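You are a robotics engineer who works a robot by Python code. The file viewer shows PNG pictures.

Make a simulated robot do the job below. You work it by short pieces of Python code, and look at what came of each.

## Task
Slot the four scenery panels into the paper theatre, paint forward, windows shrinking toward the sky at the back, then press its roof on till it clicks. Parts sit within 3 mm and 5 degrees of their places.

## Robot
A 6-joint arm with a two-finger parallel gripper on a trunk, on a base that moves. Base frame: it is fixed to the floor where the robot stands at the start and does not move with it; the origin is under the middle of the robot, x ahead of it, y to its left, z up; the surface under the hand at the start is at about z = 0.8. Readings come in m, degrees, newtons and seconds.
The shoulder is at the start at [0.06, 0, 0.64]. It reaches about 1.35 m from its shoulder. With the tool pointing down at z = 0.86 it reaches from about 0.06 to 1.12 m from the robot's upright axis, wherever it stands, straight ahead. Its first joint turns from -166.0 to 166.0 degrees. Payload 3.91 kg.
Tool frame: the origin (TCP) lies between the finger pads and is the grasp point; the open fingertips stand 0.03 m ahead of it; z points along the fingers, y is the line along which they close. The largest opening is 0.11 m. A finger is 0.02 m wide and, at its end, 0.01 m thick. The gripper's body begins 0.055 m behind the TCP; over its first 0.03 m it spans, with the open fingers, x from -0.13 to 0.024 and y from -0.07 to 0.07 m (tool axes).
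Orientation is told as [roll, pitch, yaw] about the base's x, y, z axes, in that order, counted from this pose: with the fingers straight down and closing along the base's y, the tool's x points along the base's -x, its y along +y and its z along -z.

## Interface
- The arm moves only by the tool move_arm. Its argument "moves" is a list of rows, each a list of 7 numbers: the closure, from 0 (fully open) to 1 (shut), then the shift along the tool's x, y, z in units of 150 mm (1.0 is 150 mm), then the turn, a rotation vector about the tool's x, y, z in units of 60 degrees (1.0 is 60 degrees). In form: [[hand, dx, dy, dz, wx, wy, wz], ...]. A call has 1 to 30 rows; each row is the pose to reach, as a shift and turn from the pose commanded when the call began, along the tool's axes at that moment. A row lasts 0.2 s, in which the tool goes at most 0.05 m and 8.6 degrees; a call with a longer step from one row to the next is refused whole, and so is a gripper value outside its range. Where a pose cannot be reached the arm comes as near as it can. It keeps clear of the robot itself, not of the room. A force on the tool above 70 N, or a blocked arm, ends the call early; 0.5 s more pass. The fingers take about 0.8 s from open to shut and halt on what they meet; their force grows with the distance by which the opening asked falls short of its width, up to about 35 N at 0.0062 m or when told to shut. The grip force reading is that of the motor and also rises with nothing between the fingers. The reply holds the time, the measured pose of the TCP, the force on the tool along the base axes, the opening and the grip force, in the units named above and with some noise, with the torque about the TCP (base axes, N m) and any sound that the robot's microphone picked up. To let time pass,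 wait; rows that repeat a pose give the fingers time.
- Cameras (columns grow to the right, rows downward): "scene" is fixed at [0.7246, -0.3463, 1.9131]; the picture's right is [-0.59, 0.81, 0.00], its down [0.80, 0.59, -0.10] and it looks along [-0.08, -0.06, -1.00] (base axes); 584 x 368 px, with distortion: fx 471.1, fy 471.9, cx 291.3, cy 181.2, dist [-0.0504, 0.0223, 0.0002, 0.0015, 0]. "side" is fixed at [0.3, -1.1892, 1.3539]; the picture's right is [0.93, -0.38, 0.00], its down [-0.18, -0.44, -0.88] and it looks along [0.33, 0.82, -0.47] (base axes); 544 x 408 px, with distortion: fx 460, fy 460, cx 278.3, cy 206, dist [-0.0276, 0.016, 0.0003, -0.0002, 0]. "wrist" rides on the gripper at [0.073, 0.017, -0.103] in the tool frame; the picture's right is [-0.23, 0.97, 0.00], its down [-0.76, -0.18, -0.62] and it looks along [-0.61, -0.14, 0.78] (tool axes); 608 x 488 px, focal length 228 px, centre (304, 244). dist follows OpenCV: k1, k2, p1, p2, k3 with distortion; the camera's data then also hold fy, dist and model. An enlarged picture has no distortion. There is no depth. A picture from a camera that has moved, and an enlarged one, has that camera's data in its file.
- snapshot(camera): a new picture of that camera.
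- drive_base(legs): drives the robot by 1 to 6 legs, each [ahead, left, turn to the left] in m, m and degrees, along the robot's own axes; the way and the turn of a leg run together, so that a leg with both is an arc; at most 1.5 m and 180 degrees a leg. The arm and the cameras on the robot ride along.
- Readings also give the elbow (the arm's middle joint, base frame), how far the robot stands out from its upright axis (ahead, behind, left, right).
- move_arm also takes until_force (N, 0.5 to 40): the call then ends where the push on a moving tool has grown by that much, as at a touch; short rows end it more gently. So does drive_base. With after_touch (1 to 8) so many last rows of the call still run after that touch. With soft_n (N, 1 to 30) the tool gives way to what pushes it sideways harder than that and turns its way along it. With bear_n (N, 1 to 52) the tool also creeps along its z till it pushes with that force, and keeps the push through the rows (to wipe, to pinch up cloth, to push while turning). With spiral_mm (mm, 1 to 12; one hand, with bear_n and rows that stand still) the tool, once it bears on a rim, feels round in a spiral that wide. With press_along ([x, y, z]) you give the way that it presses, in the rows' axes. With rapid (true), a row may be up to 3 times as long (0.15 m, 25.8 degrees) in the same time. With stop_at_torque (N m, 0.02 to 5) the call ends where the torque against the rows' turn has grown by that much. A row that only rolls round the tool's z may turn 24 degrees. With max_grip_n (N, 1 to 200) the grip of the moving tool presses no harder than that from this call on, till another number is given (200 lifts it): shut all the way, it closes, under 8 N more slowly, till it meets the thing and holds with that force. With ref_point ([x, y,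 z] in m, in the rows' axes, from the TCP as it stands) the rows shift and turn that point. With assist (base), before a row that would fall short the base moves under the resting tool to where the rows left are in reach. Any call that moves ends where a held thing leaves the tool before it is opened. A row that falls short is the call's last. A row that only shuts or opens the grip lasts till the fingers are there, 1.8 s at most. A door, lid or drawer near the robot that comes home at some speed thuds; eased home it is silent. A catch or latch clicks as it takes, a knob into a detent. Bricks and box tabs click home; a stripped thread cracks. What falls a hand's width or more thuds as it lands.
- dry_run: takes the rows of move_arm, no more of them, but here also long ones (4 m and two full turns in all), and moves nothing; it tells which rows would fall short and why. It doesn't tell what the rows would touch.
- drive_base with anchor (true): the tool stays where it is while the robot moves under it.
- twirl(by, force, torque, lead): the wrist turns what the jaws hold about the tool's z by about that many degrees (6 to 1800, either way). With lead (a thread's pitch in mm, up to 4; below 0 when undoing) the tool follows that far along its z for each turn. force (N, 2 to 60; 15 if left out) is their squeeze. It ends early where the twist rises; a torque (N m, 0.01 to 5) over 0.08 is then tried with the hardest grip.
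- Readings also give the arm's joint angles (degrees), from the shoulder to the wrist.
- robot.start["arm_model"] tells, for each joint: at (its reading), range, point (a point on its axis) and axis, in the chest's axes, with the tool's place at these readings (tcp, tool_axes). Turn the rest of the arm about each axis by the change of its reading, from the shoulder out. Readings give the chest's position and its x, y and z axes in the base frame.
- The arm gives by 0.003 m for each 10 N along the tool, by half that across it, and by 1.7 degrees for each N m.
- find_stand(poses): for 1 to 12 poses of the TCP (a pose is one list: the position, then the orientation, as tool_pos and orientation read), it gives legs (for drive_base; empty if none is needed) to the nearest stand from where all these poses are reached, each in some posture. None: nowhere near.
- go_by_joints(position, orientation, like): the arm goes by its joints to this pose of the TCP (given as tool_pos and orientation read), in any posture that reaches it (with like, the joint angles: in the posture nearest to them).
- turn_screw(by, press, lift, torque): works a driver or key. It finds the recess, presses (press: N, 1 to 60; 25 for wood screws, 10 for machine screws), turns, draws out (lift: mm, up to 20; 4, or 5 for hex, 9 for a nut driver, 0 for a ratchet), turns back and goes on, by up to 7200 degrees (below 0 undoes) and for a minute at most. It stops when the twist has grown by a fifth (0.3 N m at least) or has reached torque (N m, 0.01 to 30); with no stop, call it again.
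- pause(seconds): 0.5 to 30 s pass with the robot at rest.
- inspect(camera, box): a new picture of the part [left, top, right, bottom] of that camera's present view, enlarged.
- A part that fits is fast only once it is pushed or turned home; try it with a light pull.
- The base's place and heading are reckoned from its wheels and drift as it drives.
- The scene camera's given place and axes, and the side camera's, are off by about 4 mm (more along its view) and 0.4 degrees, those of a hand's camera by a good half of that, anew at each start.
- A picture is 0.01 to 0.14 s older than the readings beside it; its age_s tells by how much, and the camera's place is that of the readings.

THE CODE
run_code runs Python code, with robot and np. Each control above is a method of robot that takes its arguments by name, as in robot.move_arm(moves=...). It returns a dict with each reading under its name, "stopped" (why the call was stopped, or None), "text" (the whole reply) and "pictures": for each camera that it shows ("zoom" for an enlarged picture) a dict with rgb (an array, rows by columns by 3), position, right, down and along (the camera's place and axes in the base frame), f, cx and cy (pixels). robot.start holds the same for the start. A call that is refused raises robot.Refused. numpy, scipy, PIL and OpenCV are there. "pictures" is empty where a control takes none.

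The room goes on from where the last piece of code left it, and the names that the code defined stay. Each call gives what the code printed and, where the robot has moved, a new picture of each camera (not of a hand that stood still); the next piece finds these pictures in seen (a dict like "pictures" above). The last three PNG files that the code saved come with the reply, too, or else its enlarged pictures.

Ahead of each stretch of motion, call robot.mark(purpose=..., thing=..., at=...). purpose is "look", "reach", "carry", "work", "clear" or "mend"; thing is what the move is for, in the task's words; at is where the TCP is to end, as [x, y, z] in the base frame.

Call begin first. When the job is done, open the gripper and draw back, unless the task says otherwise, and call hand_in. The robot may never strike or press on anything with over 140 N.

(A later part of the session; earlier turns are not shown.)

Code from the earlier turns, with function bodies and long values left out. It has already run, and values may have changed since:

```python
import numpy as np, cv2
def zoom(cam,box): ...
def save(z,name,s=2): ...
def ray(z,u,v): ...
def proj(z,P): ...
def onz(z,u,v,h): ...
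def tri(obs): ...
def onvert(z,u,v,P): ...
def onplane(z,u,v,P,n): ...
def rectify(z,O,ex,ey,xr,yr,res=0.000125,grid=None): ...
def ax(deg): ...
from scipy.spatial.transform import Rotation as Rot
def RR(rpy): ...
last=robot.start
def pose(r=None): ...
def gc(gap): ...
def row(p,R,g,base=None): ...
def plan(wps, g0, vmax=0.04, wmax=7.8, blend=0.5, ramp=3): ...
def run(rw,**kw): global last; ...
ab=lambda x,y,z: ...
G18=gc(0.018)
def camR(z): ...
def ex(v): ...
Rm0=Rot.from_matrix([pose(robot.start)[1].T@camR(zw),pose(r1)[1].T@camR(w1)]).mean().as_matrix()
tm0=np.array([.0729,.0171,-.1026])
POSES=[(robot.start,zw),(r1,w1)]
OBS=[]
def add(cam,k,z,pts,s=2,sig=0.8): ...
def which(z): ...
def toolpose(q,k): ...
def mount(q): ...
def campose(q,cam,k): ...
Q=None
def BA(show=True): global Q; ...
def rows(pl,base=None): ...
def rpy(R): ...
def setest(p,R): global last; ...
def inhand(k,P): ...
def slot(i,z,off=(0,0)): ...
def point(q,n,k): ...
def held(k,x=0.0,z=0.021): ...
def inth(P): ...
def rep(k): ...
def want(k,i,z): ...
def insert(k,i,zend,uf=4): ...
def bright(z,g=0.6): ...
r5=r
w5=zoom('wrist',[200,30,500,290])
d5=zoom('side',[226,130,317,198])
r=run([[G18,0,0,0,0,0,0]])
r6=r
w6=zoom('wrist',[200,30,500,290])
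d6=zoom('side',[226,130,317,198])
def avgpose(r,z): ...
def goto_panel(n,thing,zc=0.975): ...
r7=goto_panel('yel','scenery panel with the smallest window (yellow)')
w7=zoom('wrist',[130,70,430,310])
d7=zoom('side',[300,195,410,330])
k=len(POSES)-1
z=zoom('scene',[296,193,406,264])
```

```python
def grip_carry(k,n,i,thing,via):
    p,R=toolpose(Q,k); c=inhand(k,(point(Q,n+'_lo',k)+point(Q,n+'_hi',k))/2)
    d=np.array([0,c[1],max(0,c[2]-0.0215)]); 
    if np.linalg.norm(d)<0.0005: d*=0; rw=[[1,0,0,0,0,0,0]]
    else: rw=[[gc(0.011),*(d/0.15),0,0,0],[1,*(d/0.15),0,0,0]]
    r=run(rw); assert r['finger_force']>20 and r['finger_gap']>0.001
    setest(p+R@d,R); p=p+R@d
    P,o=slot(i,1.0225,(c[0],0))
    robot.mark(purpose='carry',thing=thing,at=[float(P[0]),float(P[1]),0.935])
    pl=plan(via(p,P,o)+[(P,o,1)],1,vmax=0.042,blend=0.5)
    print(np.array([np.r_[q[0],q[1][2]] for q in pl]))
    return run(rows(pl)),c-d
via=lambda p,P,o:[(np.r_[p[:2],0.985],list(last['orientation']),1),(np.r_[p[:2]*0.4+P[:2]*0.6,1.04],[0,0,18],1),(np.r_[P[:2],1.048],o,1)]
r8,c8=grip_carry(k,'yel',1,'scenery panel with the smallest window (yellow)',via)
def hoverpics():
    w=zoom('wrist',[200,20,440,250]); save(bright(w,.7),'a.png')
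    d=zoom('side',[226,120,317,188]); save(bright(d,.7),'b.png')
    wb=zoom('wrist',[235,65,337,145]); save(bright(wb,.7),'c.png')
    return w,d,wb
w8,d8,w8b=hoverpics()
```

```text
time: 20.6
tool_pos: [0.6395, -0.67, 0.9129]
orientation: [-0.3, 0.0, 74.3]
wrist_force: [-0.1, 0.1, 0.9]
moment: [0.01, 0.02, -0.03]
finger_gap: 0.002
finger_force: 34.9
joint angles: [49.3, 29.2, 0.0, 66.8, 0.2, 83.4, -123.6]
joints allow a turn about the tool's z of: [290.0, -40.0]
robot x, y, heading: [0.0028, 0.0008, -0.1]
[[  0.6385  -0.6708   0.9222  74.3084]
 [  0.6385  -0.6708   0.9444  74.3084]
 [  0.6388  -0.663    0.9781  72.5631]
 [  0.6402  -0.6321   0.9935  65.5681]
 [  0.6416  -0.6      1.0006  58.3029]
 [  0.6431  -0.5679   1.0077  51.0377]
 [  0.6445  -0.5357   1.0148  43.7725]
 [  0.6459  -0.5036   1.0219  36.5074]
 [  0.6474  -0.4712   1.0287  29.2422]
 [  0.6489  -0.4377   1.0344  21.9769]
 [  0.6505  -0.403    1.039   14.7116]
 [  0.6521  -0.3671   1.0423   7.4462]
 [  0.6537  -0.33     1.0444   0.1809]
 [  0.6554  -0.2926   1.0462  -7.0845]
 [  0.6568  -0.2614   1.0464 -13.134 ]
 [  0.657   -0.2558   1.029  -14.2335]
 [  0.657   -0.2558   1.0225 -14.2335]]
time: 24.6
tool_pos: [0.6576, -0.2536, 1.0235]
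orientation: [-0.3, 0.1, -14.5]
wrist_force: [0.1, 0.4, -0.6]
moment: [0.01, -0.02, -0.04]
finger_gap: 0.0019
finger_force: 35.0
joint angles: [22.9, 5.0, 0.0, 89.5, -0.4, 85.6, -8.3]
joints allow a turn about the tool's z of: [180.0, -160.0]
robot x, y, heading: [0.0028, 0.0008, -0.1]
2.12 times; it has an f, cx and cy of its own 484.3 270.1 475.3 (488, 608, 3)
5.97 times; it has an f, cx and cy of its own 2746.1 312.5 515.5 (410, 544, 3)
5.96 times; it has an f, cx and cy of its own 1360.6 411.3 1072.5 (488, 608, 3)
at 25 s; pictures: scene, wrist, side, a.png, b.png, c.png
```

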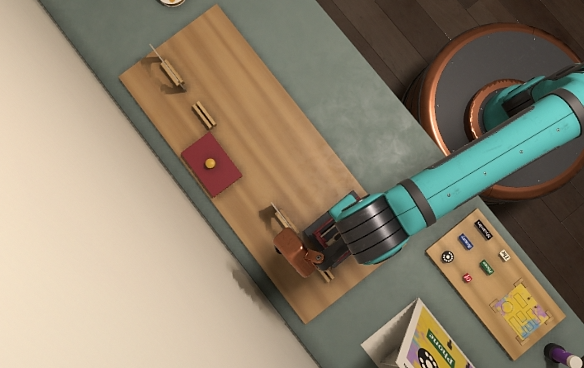

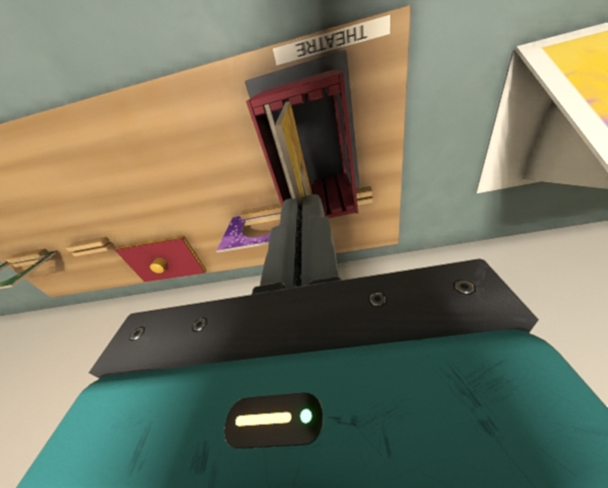

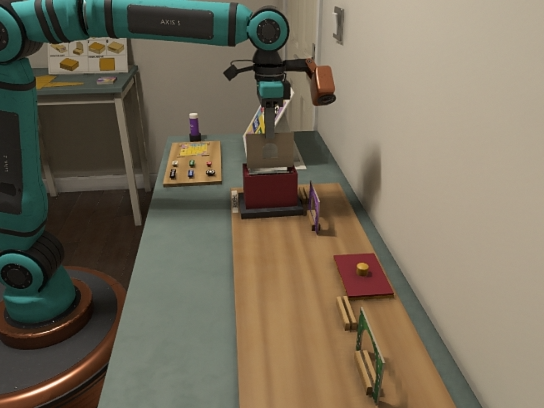

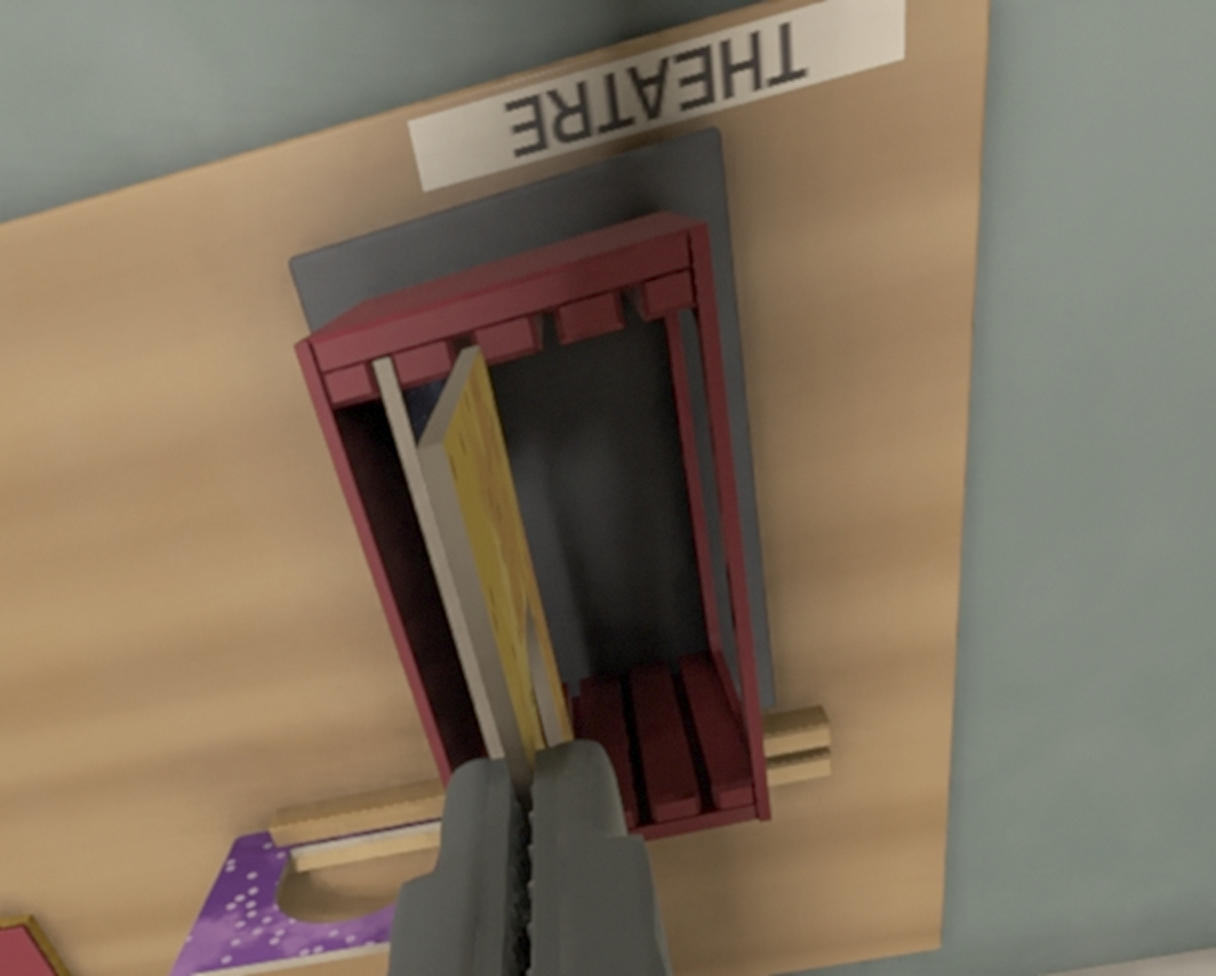

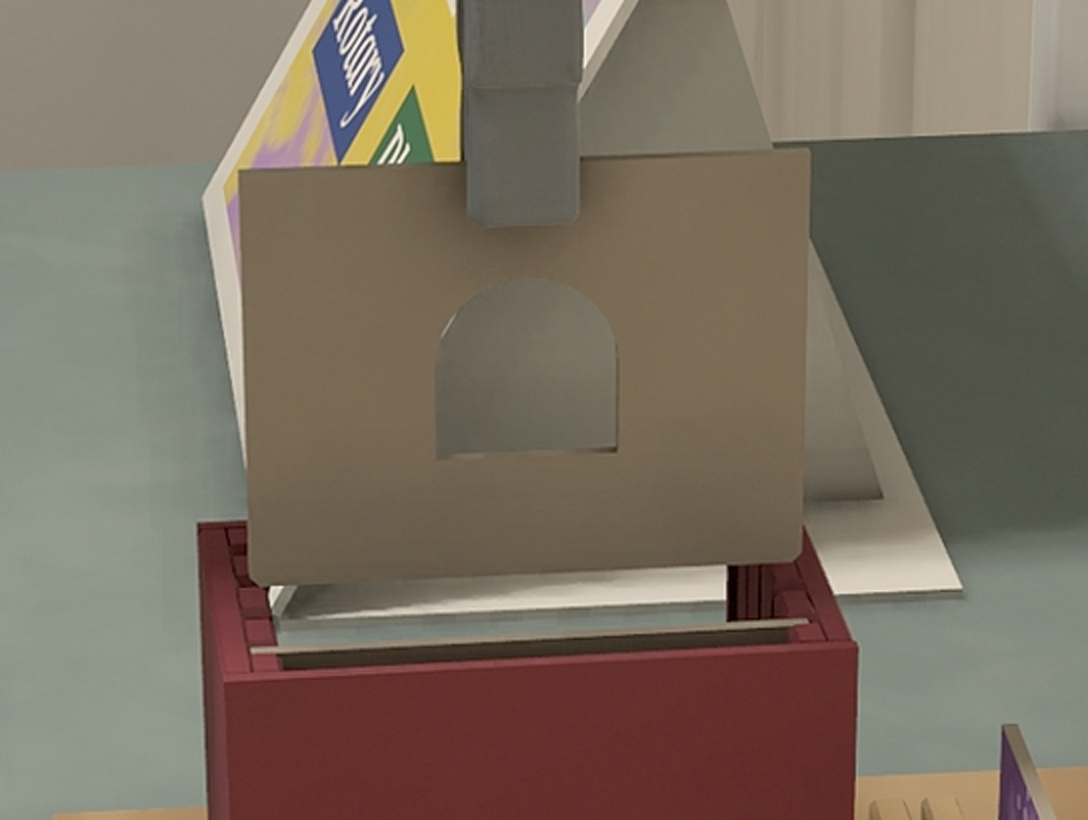

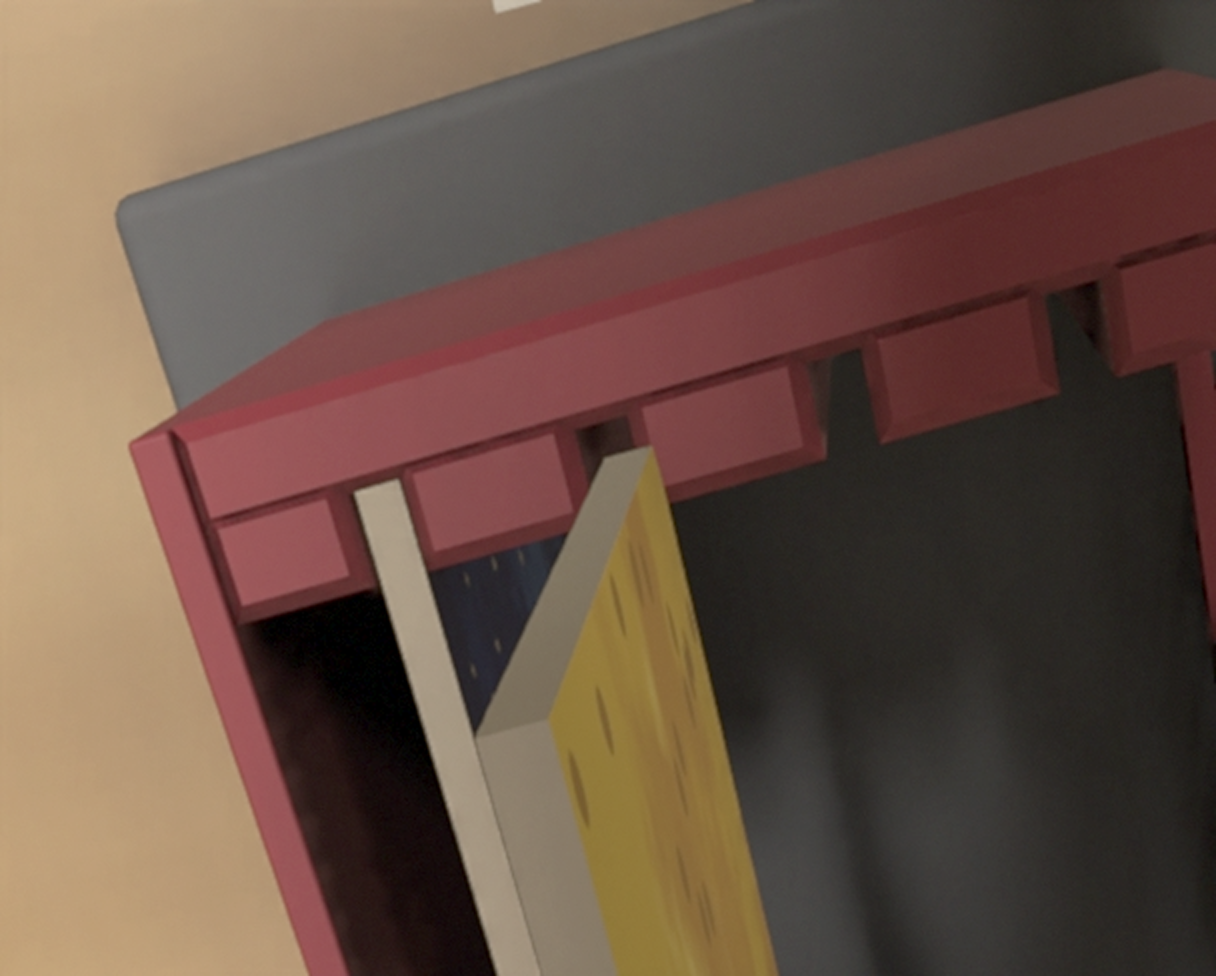

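```python
POSES.append((r8,w8)); k=len(POSES)-1; held(k,c8[0],c8[2])
add('wrist',k,w8,{'nb':(295,346),'nf':(707,224),'ff':(771,819),'bd_ff':(941,947),'lab_nb':(407,121),'lab_fb':(424,192),'lab_ff':(905,59),'nf_b':(663,210)})
add('wrist',k,w8b,{'nb':(129,444),'nb_b':(324,321),'nf_b':(1167,68),'h_tnm':(513,727),'h_bnm':(628,452)},sig=1.5)
add('side',k,d8,{'h_tnk':(241,173),'h_tfk':(810,152),'h_bnk':(250,575),'h_bfk':(801,552),'nb':(225,681),'fb':(858,646),'nf':(197,523)})
BA(False); rep(k); print(Q['h%d'%k], want(k,1,.942)[0], rpy(want(k,1,.942)[1]))
```

```text
rms 0.5245160429744716
  out ('wrist', 0, 'nf') [-2.4494  0.296 ]
  out ('side', 0, 'yel_lo') [0.589  1.8939]
  out ('wrist', 0, 'lab_fb') [ 2.1531 -0.565 ]
  out ('wrist', 2, 'blue_lo_b') [-0.4896 -2.0965]
h_tnm [-54.05  -5.31  90.63]
h_tfm [55.88 -5.93 90.14]
h_bnm [-54.43  -5.92   7.83]
h_bfm [55.5  -6.55  7.33]
tool [ 0.6587 -0.2536  1.0228] [ -0.421    0.2033 -14.5363]
[-0.0015  0.      0.0217  0.0001  0.0009  0.0002] [ 0.6571 -0.2558  0.942 ] [  0.0057  -0.0544 -14.2129]
at 25 s; pictures: none, as the robot has not moved
```

```python
def insert(k,i,zend,uf=7,bias=np.array([-.0005,.0005,0])):
    base=toolpose(Q,k); z0=base[0][2]
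    zs=[z0-.001,z0-.0025,z0-.0045,z0-.0065,z0-.009,z0-.013]; zs+=list(np.linspace(zs[-1],zend,int(np.ceil((zs[-1]-zend)/.0049))+1)[1:])
    print('target',want(k,i,zend)[0],rpy(want(k,i,zend)[1]))
    return run([row(want(k,i,z)[0]+bias,want(k,i,z)[1],1,base) for z in zs],until_force=uf)
r9=insert(k,1,0.942)
w9=zoom('wrist',[170,30,470,290]); save(bright(w9,.7),'a.png')
d9=zoom('side',[226,130,317,198]); save(bright(d9,.7),'b.png')
```

```text
target [ 0.6571 -0.2558  0.942 ] [  0.0057  -0.0544 -14.2129]
time: 29.0
tool_pos: [0.657, -0.2547, 0.9536]
orientation: [0.0, -0.2, -14.2]
wrist_force: [0.9, -2.5, -1.2]
moment: [-0.16, 0.01, -0.01]
finger_gap: 0.0019
finger_force: 34.6
joint angles: [23.3, 5.1, 0.0, 96.4, 0.2, 78.2, -9.1]
joints allow a turn about the tool's z of: [180.0, -160.0]
robot x, y, heading: [0.0028, 0.0008, -0.1]
stopped in row 19: the force on the tool changed by as much as was asked; the commanded pose now lies on the row's line, as far along as the tool got
1.88 times; it has an f, cx and cy of its own 428.4 274.0 401.7 (488, 608, 3)
5.97 times; it has an f, cx and cy of its own 2746.1 312.5 455.8 (410, 544, 3)
at 29 s; pictures: scene, wrist, side, a.png, b.png
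```

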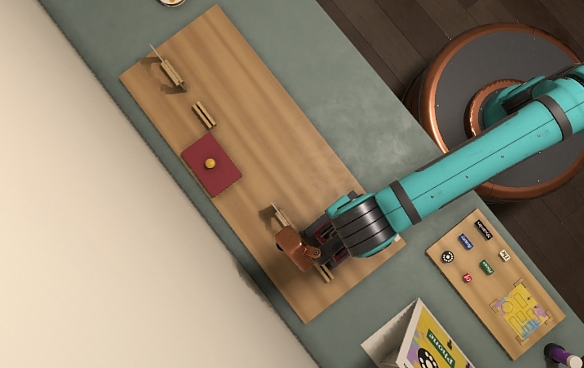

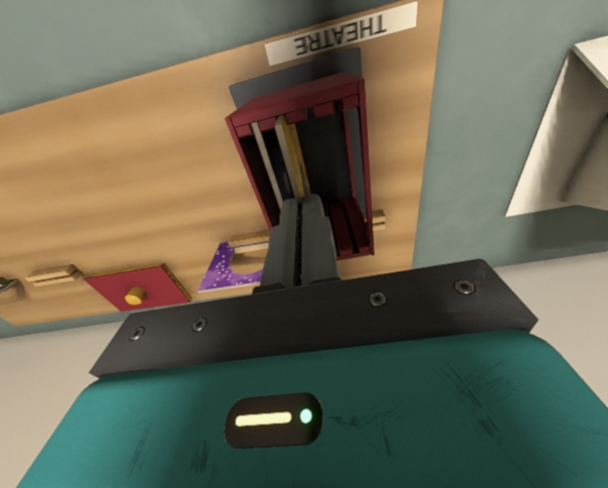

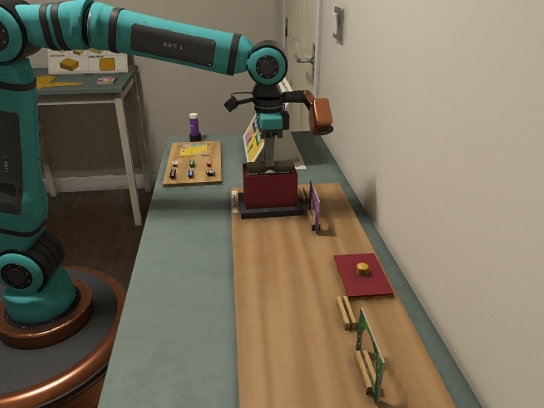

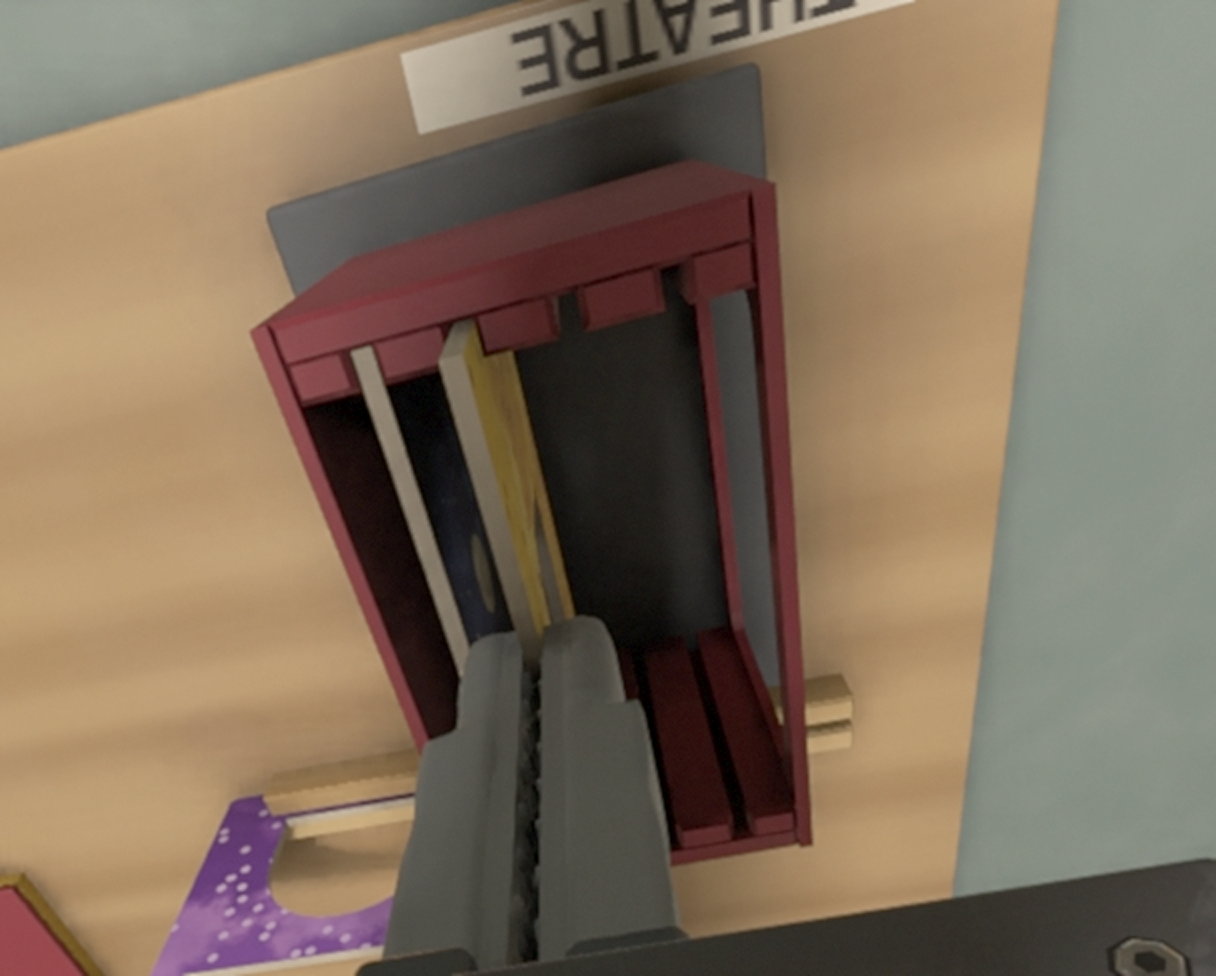

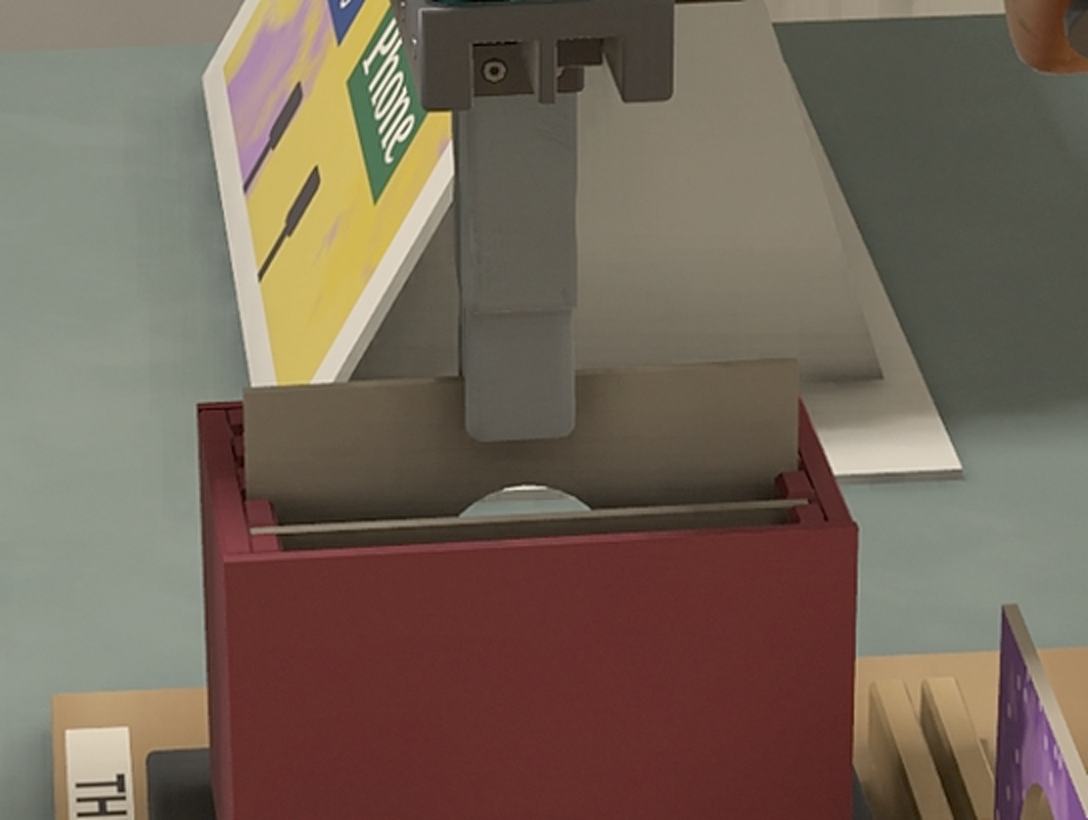

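```python
POSES.append((r9,w9)); k=len(POSES)-1; held(k,c8[0],c8[2])
add('wrist',k,w9,{'nb':(250,332),'nf':(775,184),'ff':(812,843),'lab_nb':(401,55),'lab_fb':(419,134),'nf_b':(696,160),'nb_b':(354,259),'h_tnm':(451,360)})
add('side',k,d9,{'h_tnk':(244,393),'h_tfk':(798,365),'nb':(225,561),'fb':(858,526),'nf':(197,403)})
BA(False); rep(k); print(Q['h%d'%k])
p,R=toolpose(Q,k); A,B=ax(np.degrees(Q['th'][3]))
R2=ex(A*np.radians(-0.12))@R
rw=[row(np.r_[(p-B*0.0008)[:2],z],R2,1,(p,R)) for z in [p[2]-0.001,p[2]-0.004,0.9455,0.9422]]
r10=run(rw,until_force=8)
```

```text
rms 0.535142954530353
  out ('wrist', 0, 'nf') [-2.3469  0.2795]
  out ('side', 0, 'yel_lo') [0.5853 1.9014]
  out ('wrist', 0, 'lab_fb') [ 2.0315 -0.5878]
  out ('wrist', 2, 'blue_lo_b') [-0.4773 -2.0609]
  out ('wrist', 8, 'nf_b') [-2.0448  0.0294]
h_tnm [-55.26  -7.56  22.1 ]
h_tfm [54.65 -7.51 22.08]
h_bnm [-55.27  -7.51 -60.71]
h_bfm [ 54.64  -7.46 -60.74]
tool [ 0.6567 -0.2552  0.9542] [  0.0327  -0.2266 -14.2079]
[-0.0017  0.      0.0214 -0.      0.0042 -0.0001]
time: 30.2
tool_pos: [0.6563, -0.2562, 0.9448]
orientation: [0.3, -0.2, -14.2]
wrist_force: [0.8, 0.2, -0.4]
moment: [-0.02, 0.05, 0.0]
finger_gap: 0.0019
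finger_force: 35.0
joint angles: [23.4, 5.3, 0.0, 97.3, 0.4, 77.1, -9.3]
joints allow a turn about the tool's z of: [180.0, -160.0]
robot x, y, heading: [0.0028, 0.0008, -0.1]
at 30 s; pictures: scene, wrist, side
```

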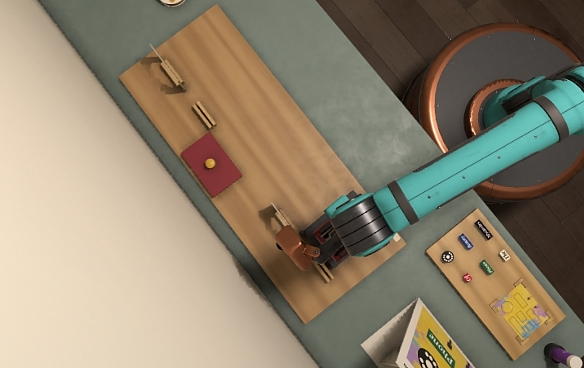

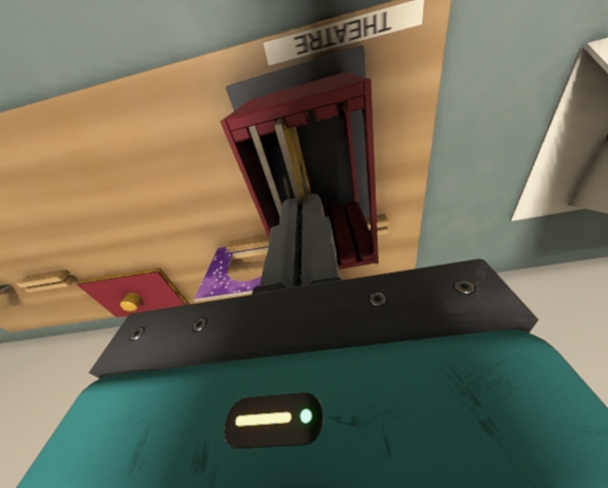

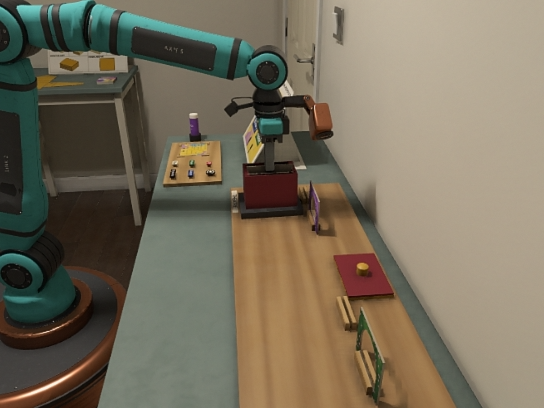

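```python
robot.mark(purpose='clear',thing='scenery panel with the smallest window (yellow)',at=[0.656,-0.256,0.944])
r11=run([[G18,0,0,0,0,0,0]])
w11=zoom('wrist',[170,30,470,290]); save(bright(w11,.7),'a.png')
d11=zoom('side',[226,130,317,198]); save(bright(d11,.7),'b.png')
```

```text
time: 30.8
tool_pos: [0.6567, -0.2571, 0.9431]
orientation: [0.4, -0.1, -14.1]
wrist_force: [-0.3, -0.6, -0.7]
mean force: [0.0, -0.36, -0.22]
moment: [0.0, -0.01, 0.0]
finger_gap: 0.0178
finger_force: 0.0
joint angles: [23.4, 5.4, 0.0, 97.3, 0.4, 77.1, -9.3]
joints allow a turn about the tool's z of: [180.0, -160.0]
robot x, y, heading: [0.0028, 0.0008, -0.1]
1.88 times; it has an f, cx and cy of its own 428.4 274.0 401.7 (488, 608, 3)
5.97 times; it has an f, cx and cy of its own 2746.1 312.5 455.8 (410, 544, 3)
at 31 s; pictures: scene, wrist, side, a.png, b.png
```

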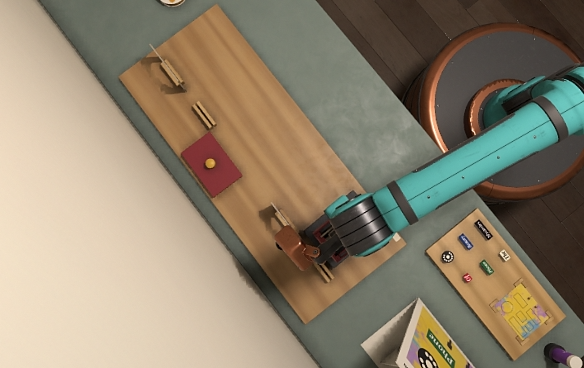

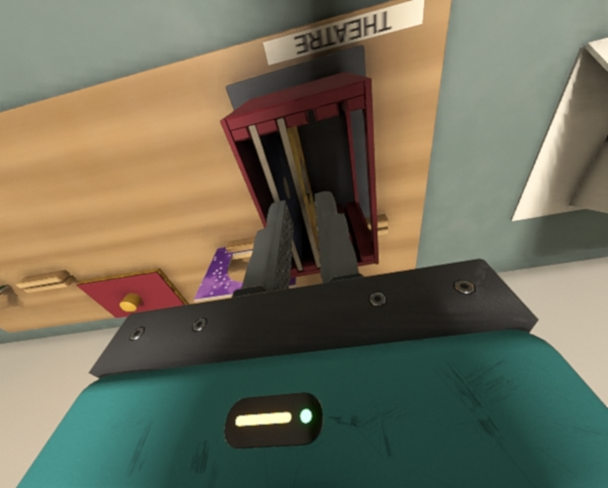

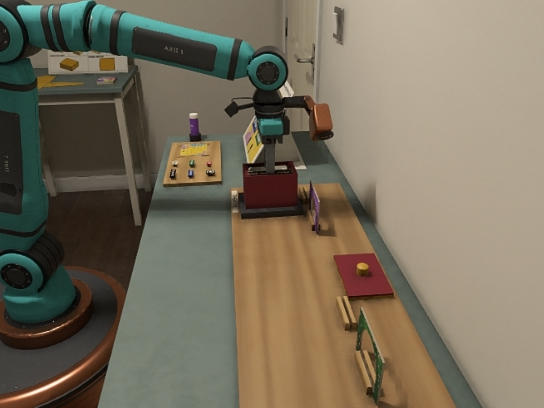

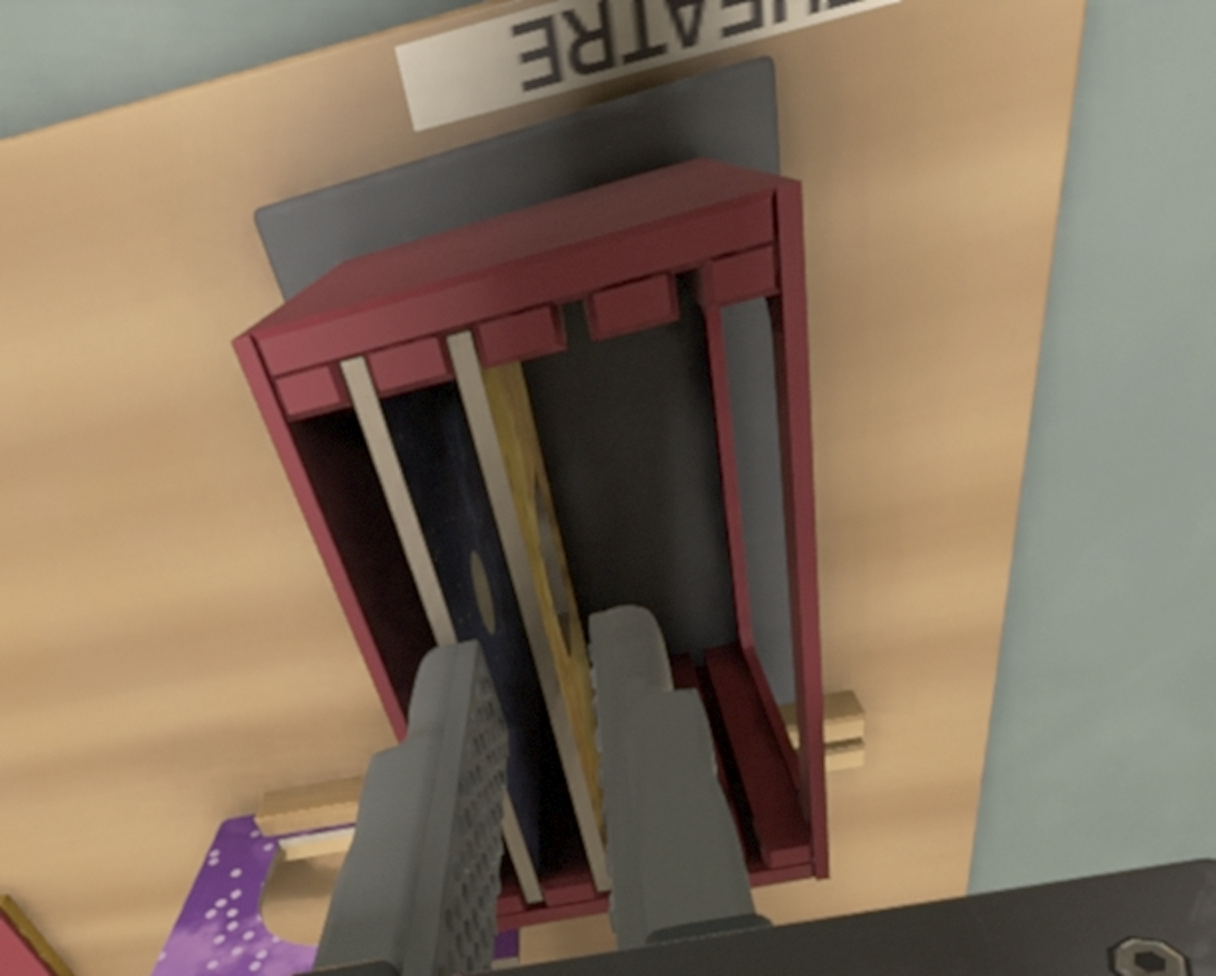

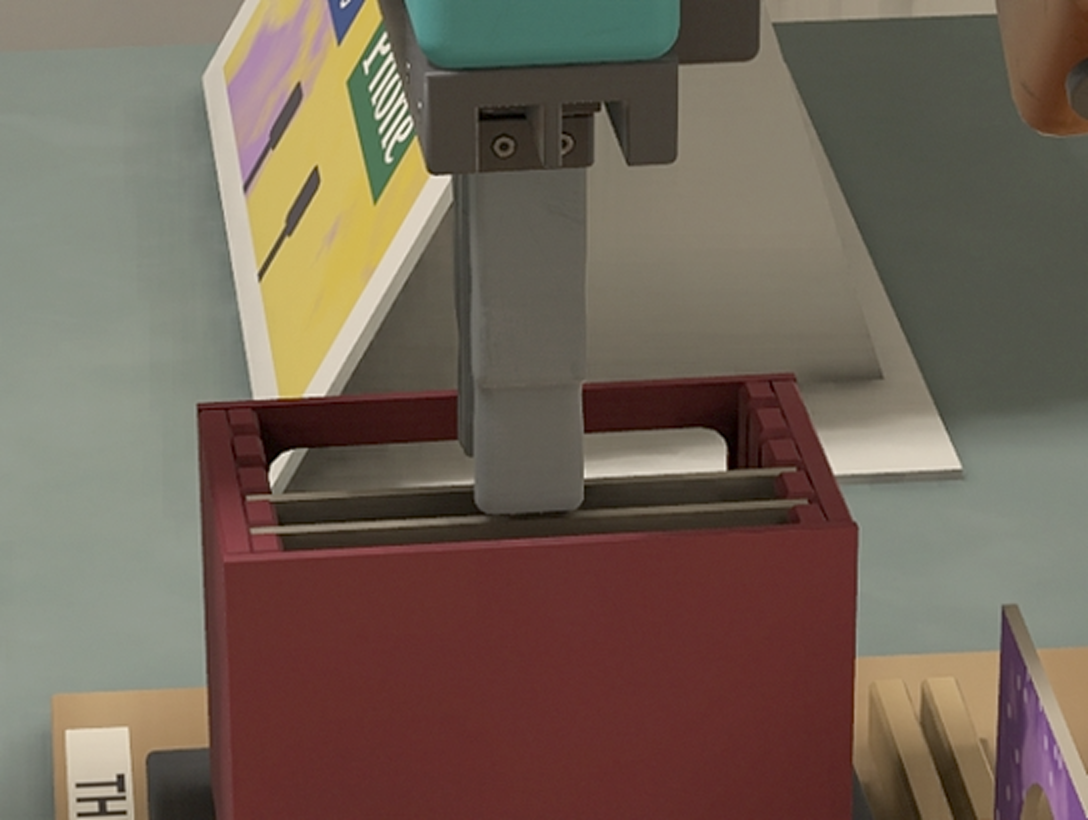

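```python
setest(*avgpose(r11,w11))
r12=goto_panel('pur','scenery panel with the middle window (purple)',zc=0.965)
w12=zoom('wrist',[200,20,500,300]); save(w12,'a.png')
d12=zoom('side',[270,135,360,240]); save(d12,'b.png')
```

```text
target [ 0.7261 -0.361   0.9128] [0, 0, np.float64(74.1048865703606)] 16
[[ 0.7108 -0.338   0.9672 54.6154]
 [ 0.7167 -0.3469  0.9664 62.1348]
 [ 0.7226 -0.3558  0.9655 69.6541]
 [ 0.7261 -0.361   0.9417 74.0896]
 [ 0.7261 -0.361   0.92   74.1049]
 [ 0.7261 -0.361   0.9128 74.1049]]
time: 34.5
tool_pos: [0.7251, -0.3618, 0.9136]
orientation: [0.1, 0.0, 74.2]
wrist_force: [-0.2, 0.6, 0.3]
moment: [-0.01, 0.05, -0.01]
finger_gap: 0.0178
finger_force: 0.1
joint angles: [28.6, 16.1, 0.0, 86.5, 0.0, 77.3, -102.8]
joints allow a turn about the tool's z of: [270.0, -70.0]
robot x, y, heading: [0.0028, 0.0008, -0.1]
1.74 times; it has an f, cx and cy of its own 397.8 223.8 390.4 (488, 608, 3)
3.90 times; it has an f, cx and cy of its own 1792.2 128.6 276.9 (410, 544, 3)
at 35 s; pictures: scene, wrist, side, a.png, b.png
```

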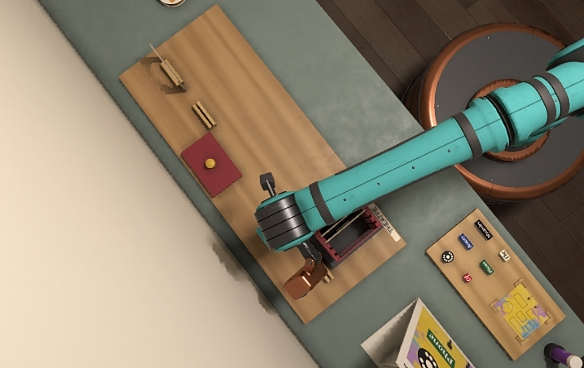

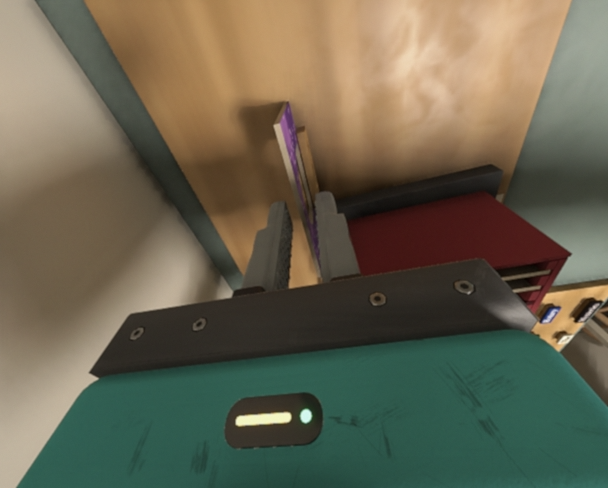

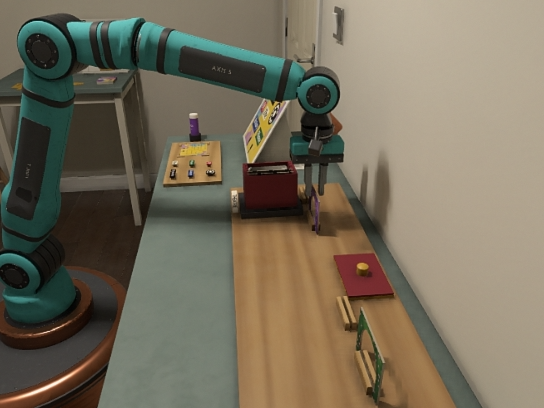

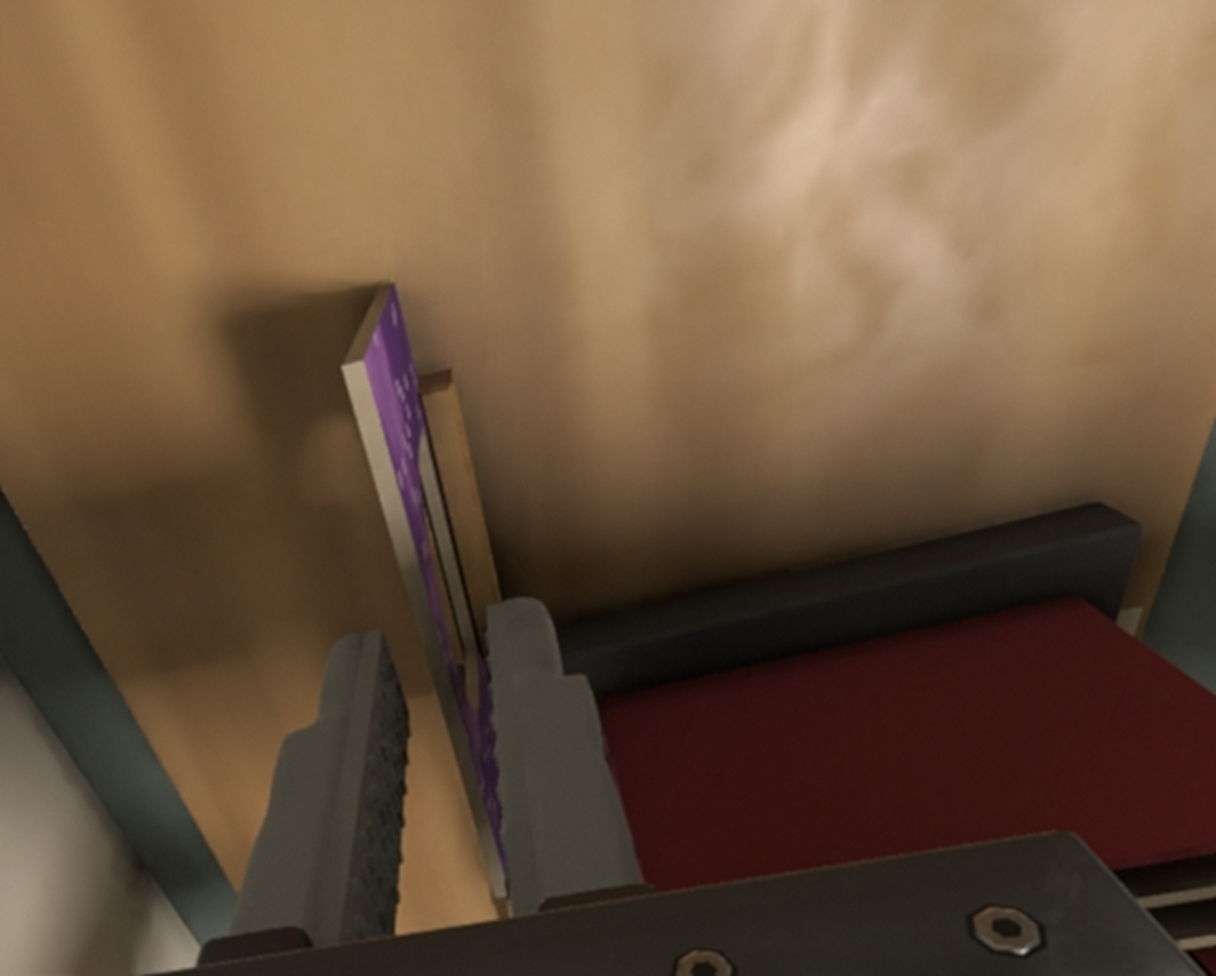

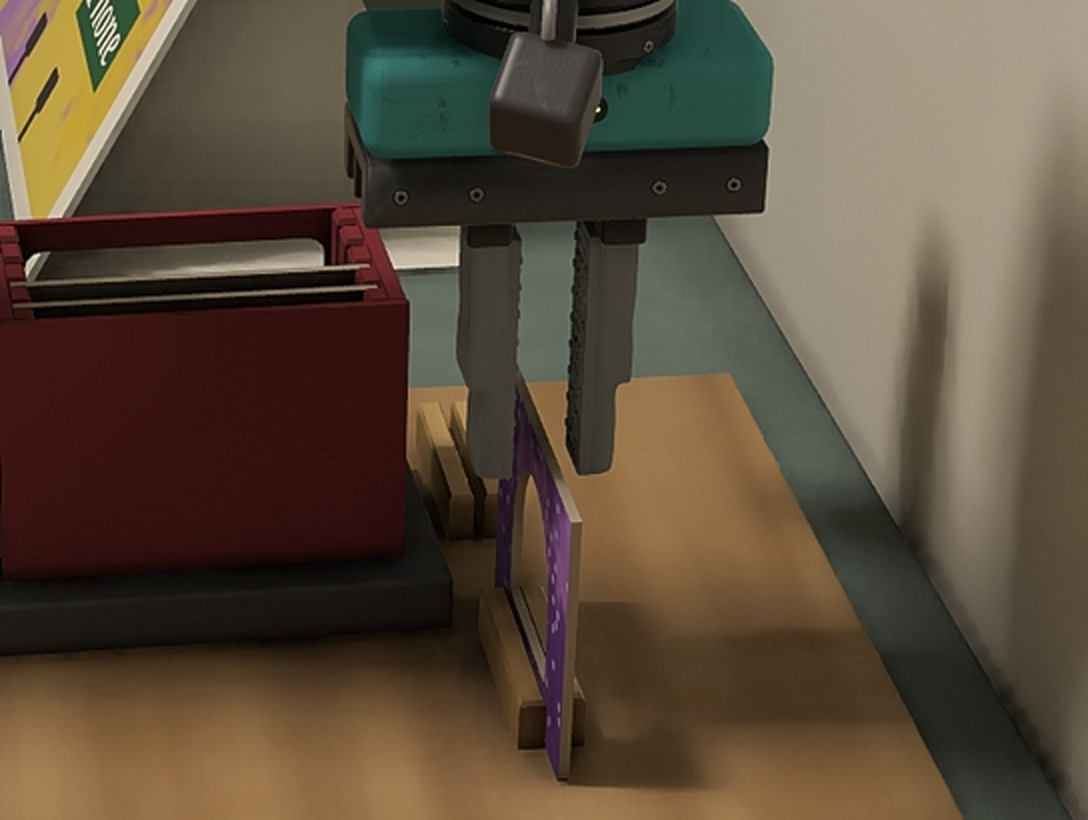

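```python
POSES.append((r12,w12)); k=len(POSES)-1
add('wrist',k,w12,{'pur_lo':(352,364),'pur_lo_b':(386,285),'pur_hi':(501,897),'nb_b':(1075,597)})
add('side',k,d12,{'s+2':(401,197),'s+1':(477,194),'s-1':(659,187),'s-2':(734,184),'f+n':(512,477),'f-n':(580,474),'pur_lo':(576,521)})
BA(False)
for n in ['pur_lo','pur_hi','pur_lo_b','pur_hi_b']: print(n,inhand(k,point(Q,n,k))*1000)
print(toolpose(Q,k)[0],rpy(toolpose(Q,k)[1]))
assert abs(inhand(k,point(Q,'pur_lo',k))[1])<0.002
via=lambda p,P,o:[(np.r_[p[:2],1.0],list(last['orientation']),1),(np.r_[p[:2],1.05],list(last['orientation']),1),(np.r_[P[:2],1.045],o,1)]
r13,c13=grip_carry(k,'pur',2,'scenery panel with the middle window (purple)',via)
def hoverpics(x0):
    w=zoom('wrist',[x0,15,x0+240,255]); save(bright(w,.7),'a.png')
    d=zoom('side',[226,118,317,186]); save(bright(d,.7),'b.png')
    wb=zoom('wrist',[x0+40,60,x0+160,156]); save(bright(wb,.7),'c.png')
    return w,d,wb
w13,d13,w13b=hoverpics(180)
```

```text
rms 0.529674872375063
  out ('wrist', 0, 'nf') [-2.3458  0.2611]
  out ('side', 0, 'yel_lo') [0.5861 1.8884]
  out ('wrist', 0, 'lab_fb') [ 2.0271 -0.6001]
  out ('wrist', 2, 'blue_lo_b') [-0.4931 -2.0903]
  out ('wrist', 8, 'nf_b') [-2.0594  0.0306]
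pur_lo [53.808  -0.4838 21.9165]
pur_hi [-56.1137  -0.7203  21.8443]
pur_lo_b [ 53.7545  -0.9468 104.732 ]
pur_hi_b [-56.1671  -1.1833 104.6597]
[ 0.7254 -0.362   0.9135] [ 0.1112  0.0374 74.2815]
time: 35.5
tool_pos: [0.7256, -0.3618, 0.9132]
orientation: [-0.2, 0.1, 74.2]
wrist_force: [0.3, 0.7, -0.5]
moment: [0.02, 0.03, 0.02]
finger_gap: 0.0018
finger_force: 34.7
joint angles: [28.5, 16.0, 0.0, 86.6, -0.1, 77.0, -102.7]
joints allow a turn about the tool's z of: [270.0, -70.0]
robot x, y, heading: [0.0028, 0.0008, -0.1]
[[  0.726   -0.3622   0.9226  74.2815]
 [  0.726   -0.3622   0.9456  74.2815]
 [  0.726   -0.3622   0.9822  74.2815]
 [  0.726   -0.3622   1.0229  74.2815]
 [  0.7224  -0.3556   1.0497  69.4587]
 [  0.7169  -0.3452   1.0493  61.9072]
 [  0.7114  -0.3348   1.0489  54.3558]
 [  0.7059  -0.3244   1.0484  46.8043]
 [  0.7004  -0.314    1.048   39.2529]
 [  0.6949  -0.3036   1.0476  31.7015]
 [  0.6894  -0.2932   1.0472  24.15  ]
 [  0.6839  -0.2828   1.0467  16.5986]
 [  0.6784  -0.2724   1.0463   9.0471]
 [  0.6729  -0.262    1.0459   1.4957]
 [  0.6674  -0.2516   1.0455  -6.0558]
 [  0.6628  -0.243    1.0451 -12.3486]
 [  0.6614  -0.2404   1.0293 -14.2311]
 [  0.6614  -0.2404   1.0225 -14.2311]]
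time: 39.6
tool_pos: [0.6635, -0.2383, 1.0229]
orientation: [-0.2, 0.1, -14.2]
wrist_force: [0.0, -0.5, -0.8]
moment: [-0.02, 0.0, 0.03]
finger_gap: 0.0018
finger_force: 35.3
joint angles: [21.6, 4.7, 0.0, 89.6, -0.1, 85.5, -7.3]
joints allow a turn about the tool's z of: [180.0, -160.0]
robot x, y, heading: [0.0028, 0.0008, -0.1]
2.03 times; it has an f, cx and cy of its own 464.1 312.1 465.6 (488, 608, 3)
5.97 times; it has an f, cx and cy of its own 2746.1 312.5 527.5 (410, 544, 3)
5.07 times; it has an f, cx and cy of its own 1156.5 425.6 933.1 (488, 608, 3)
at 40 s; pictures: scene, wrist, side, a.png, b.png, c.png
```

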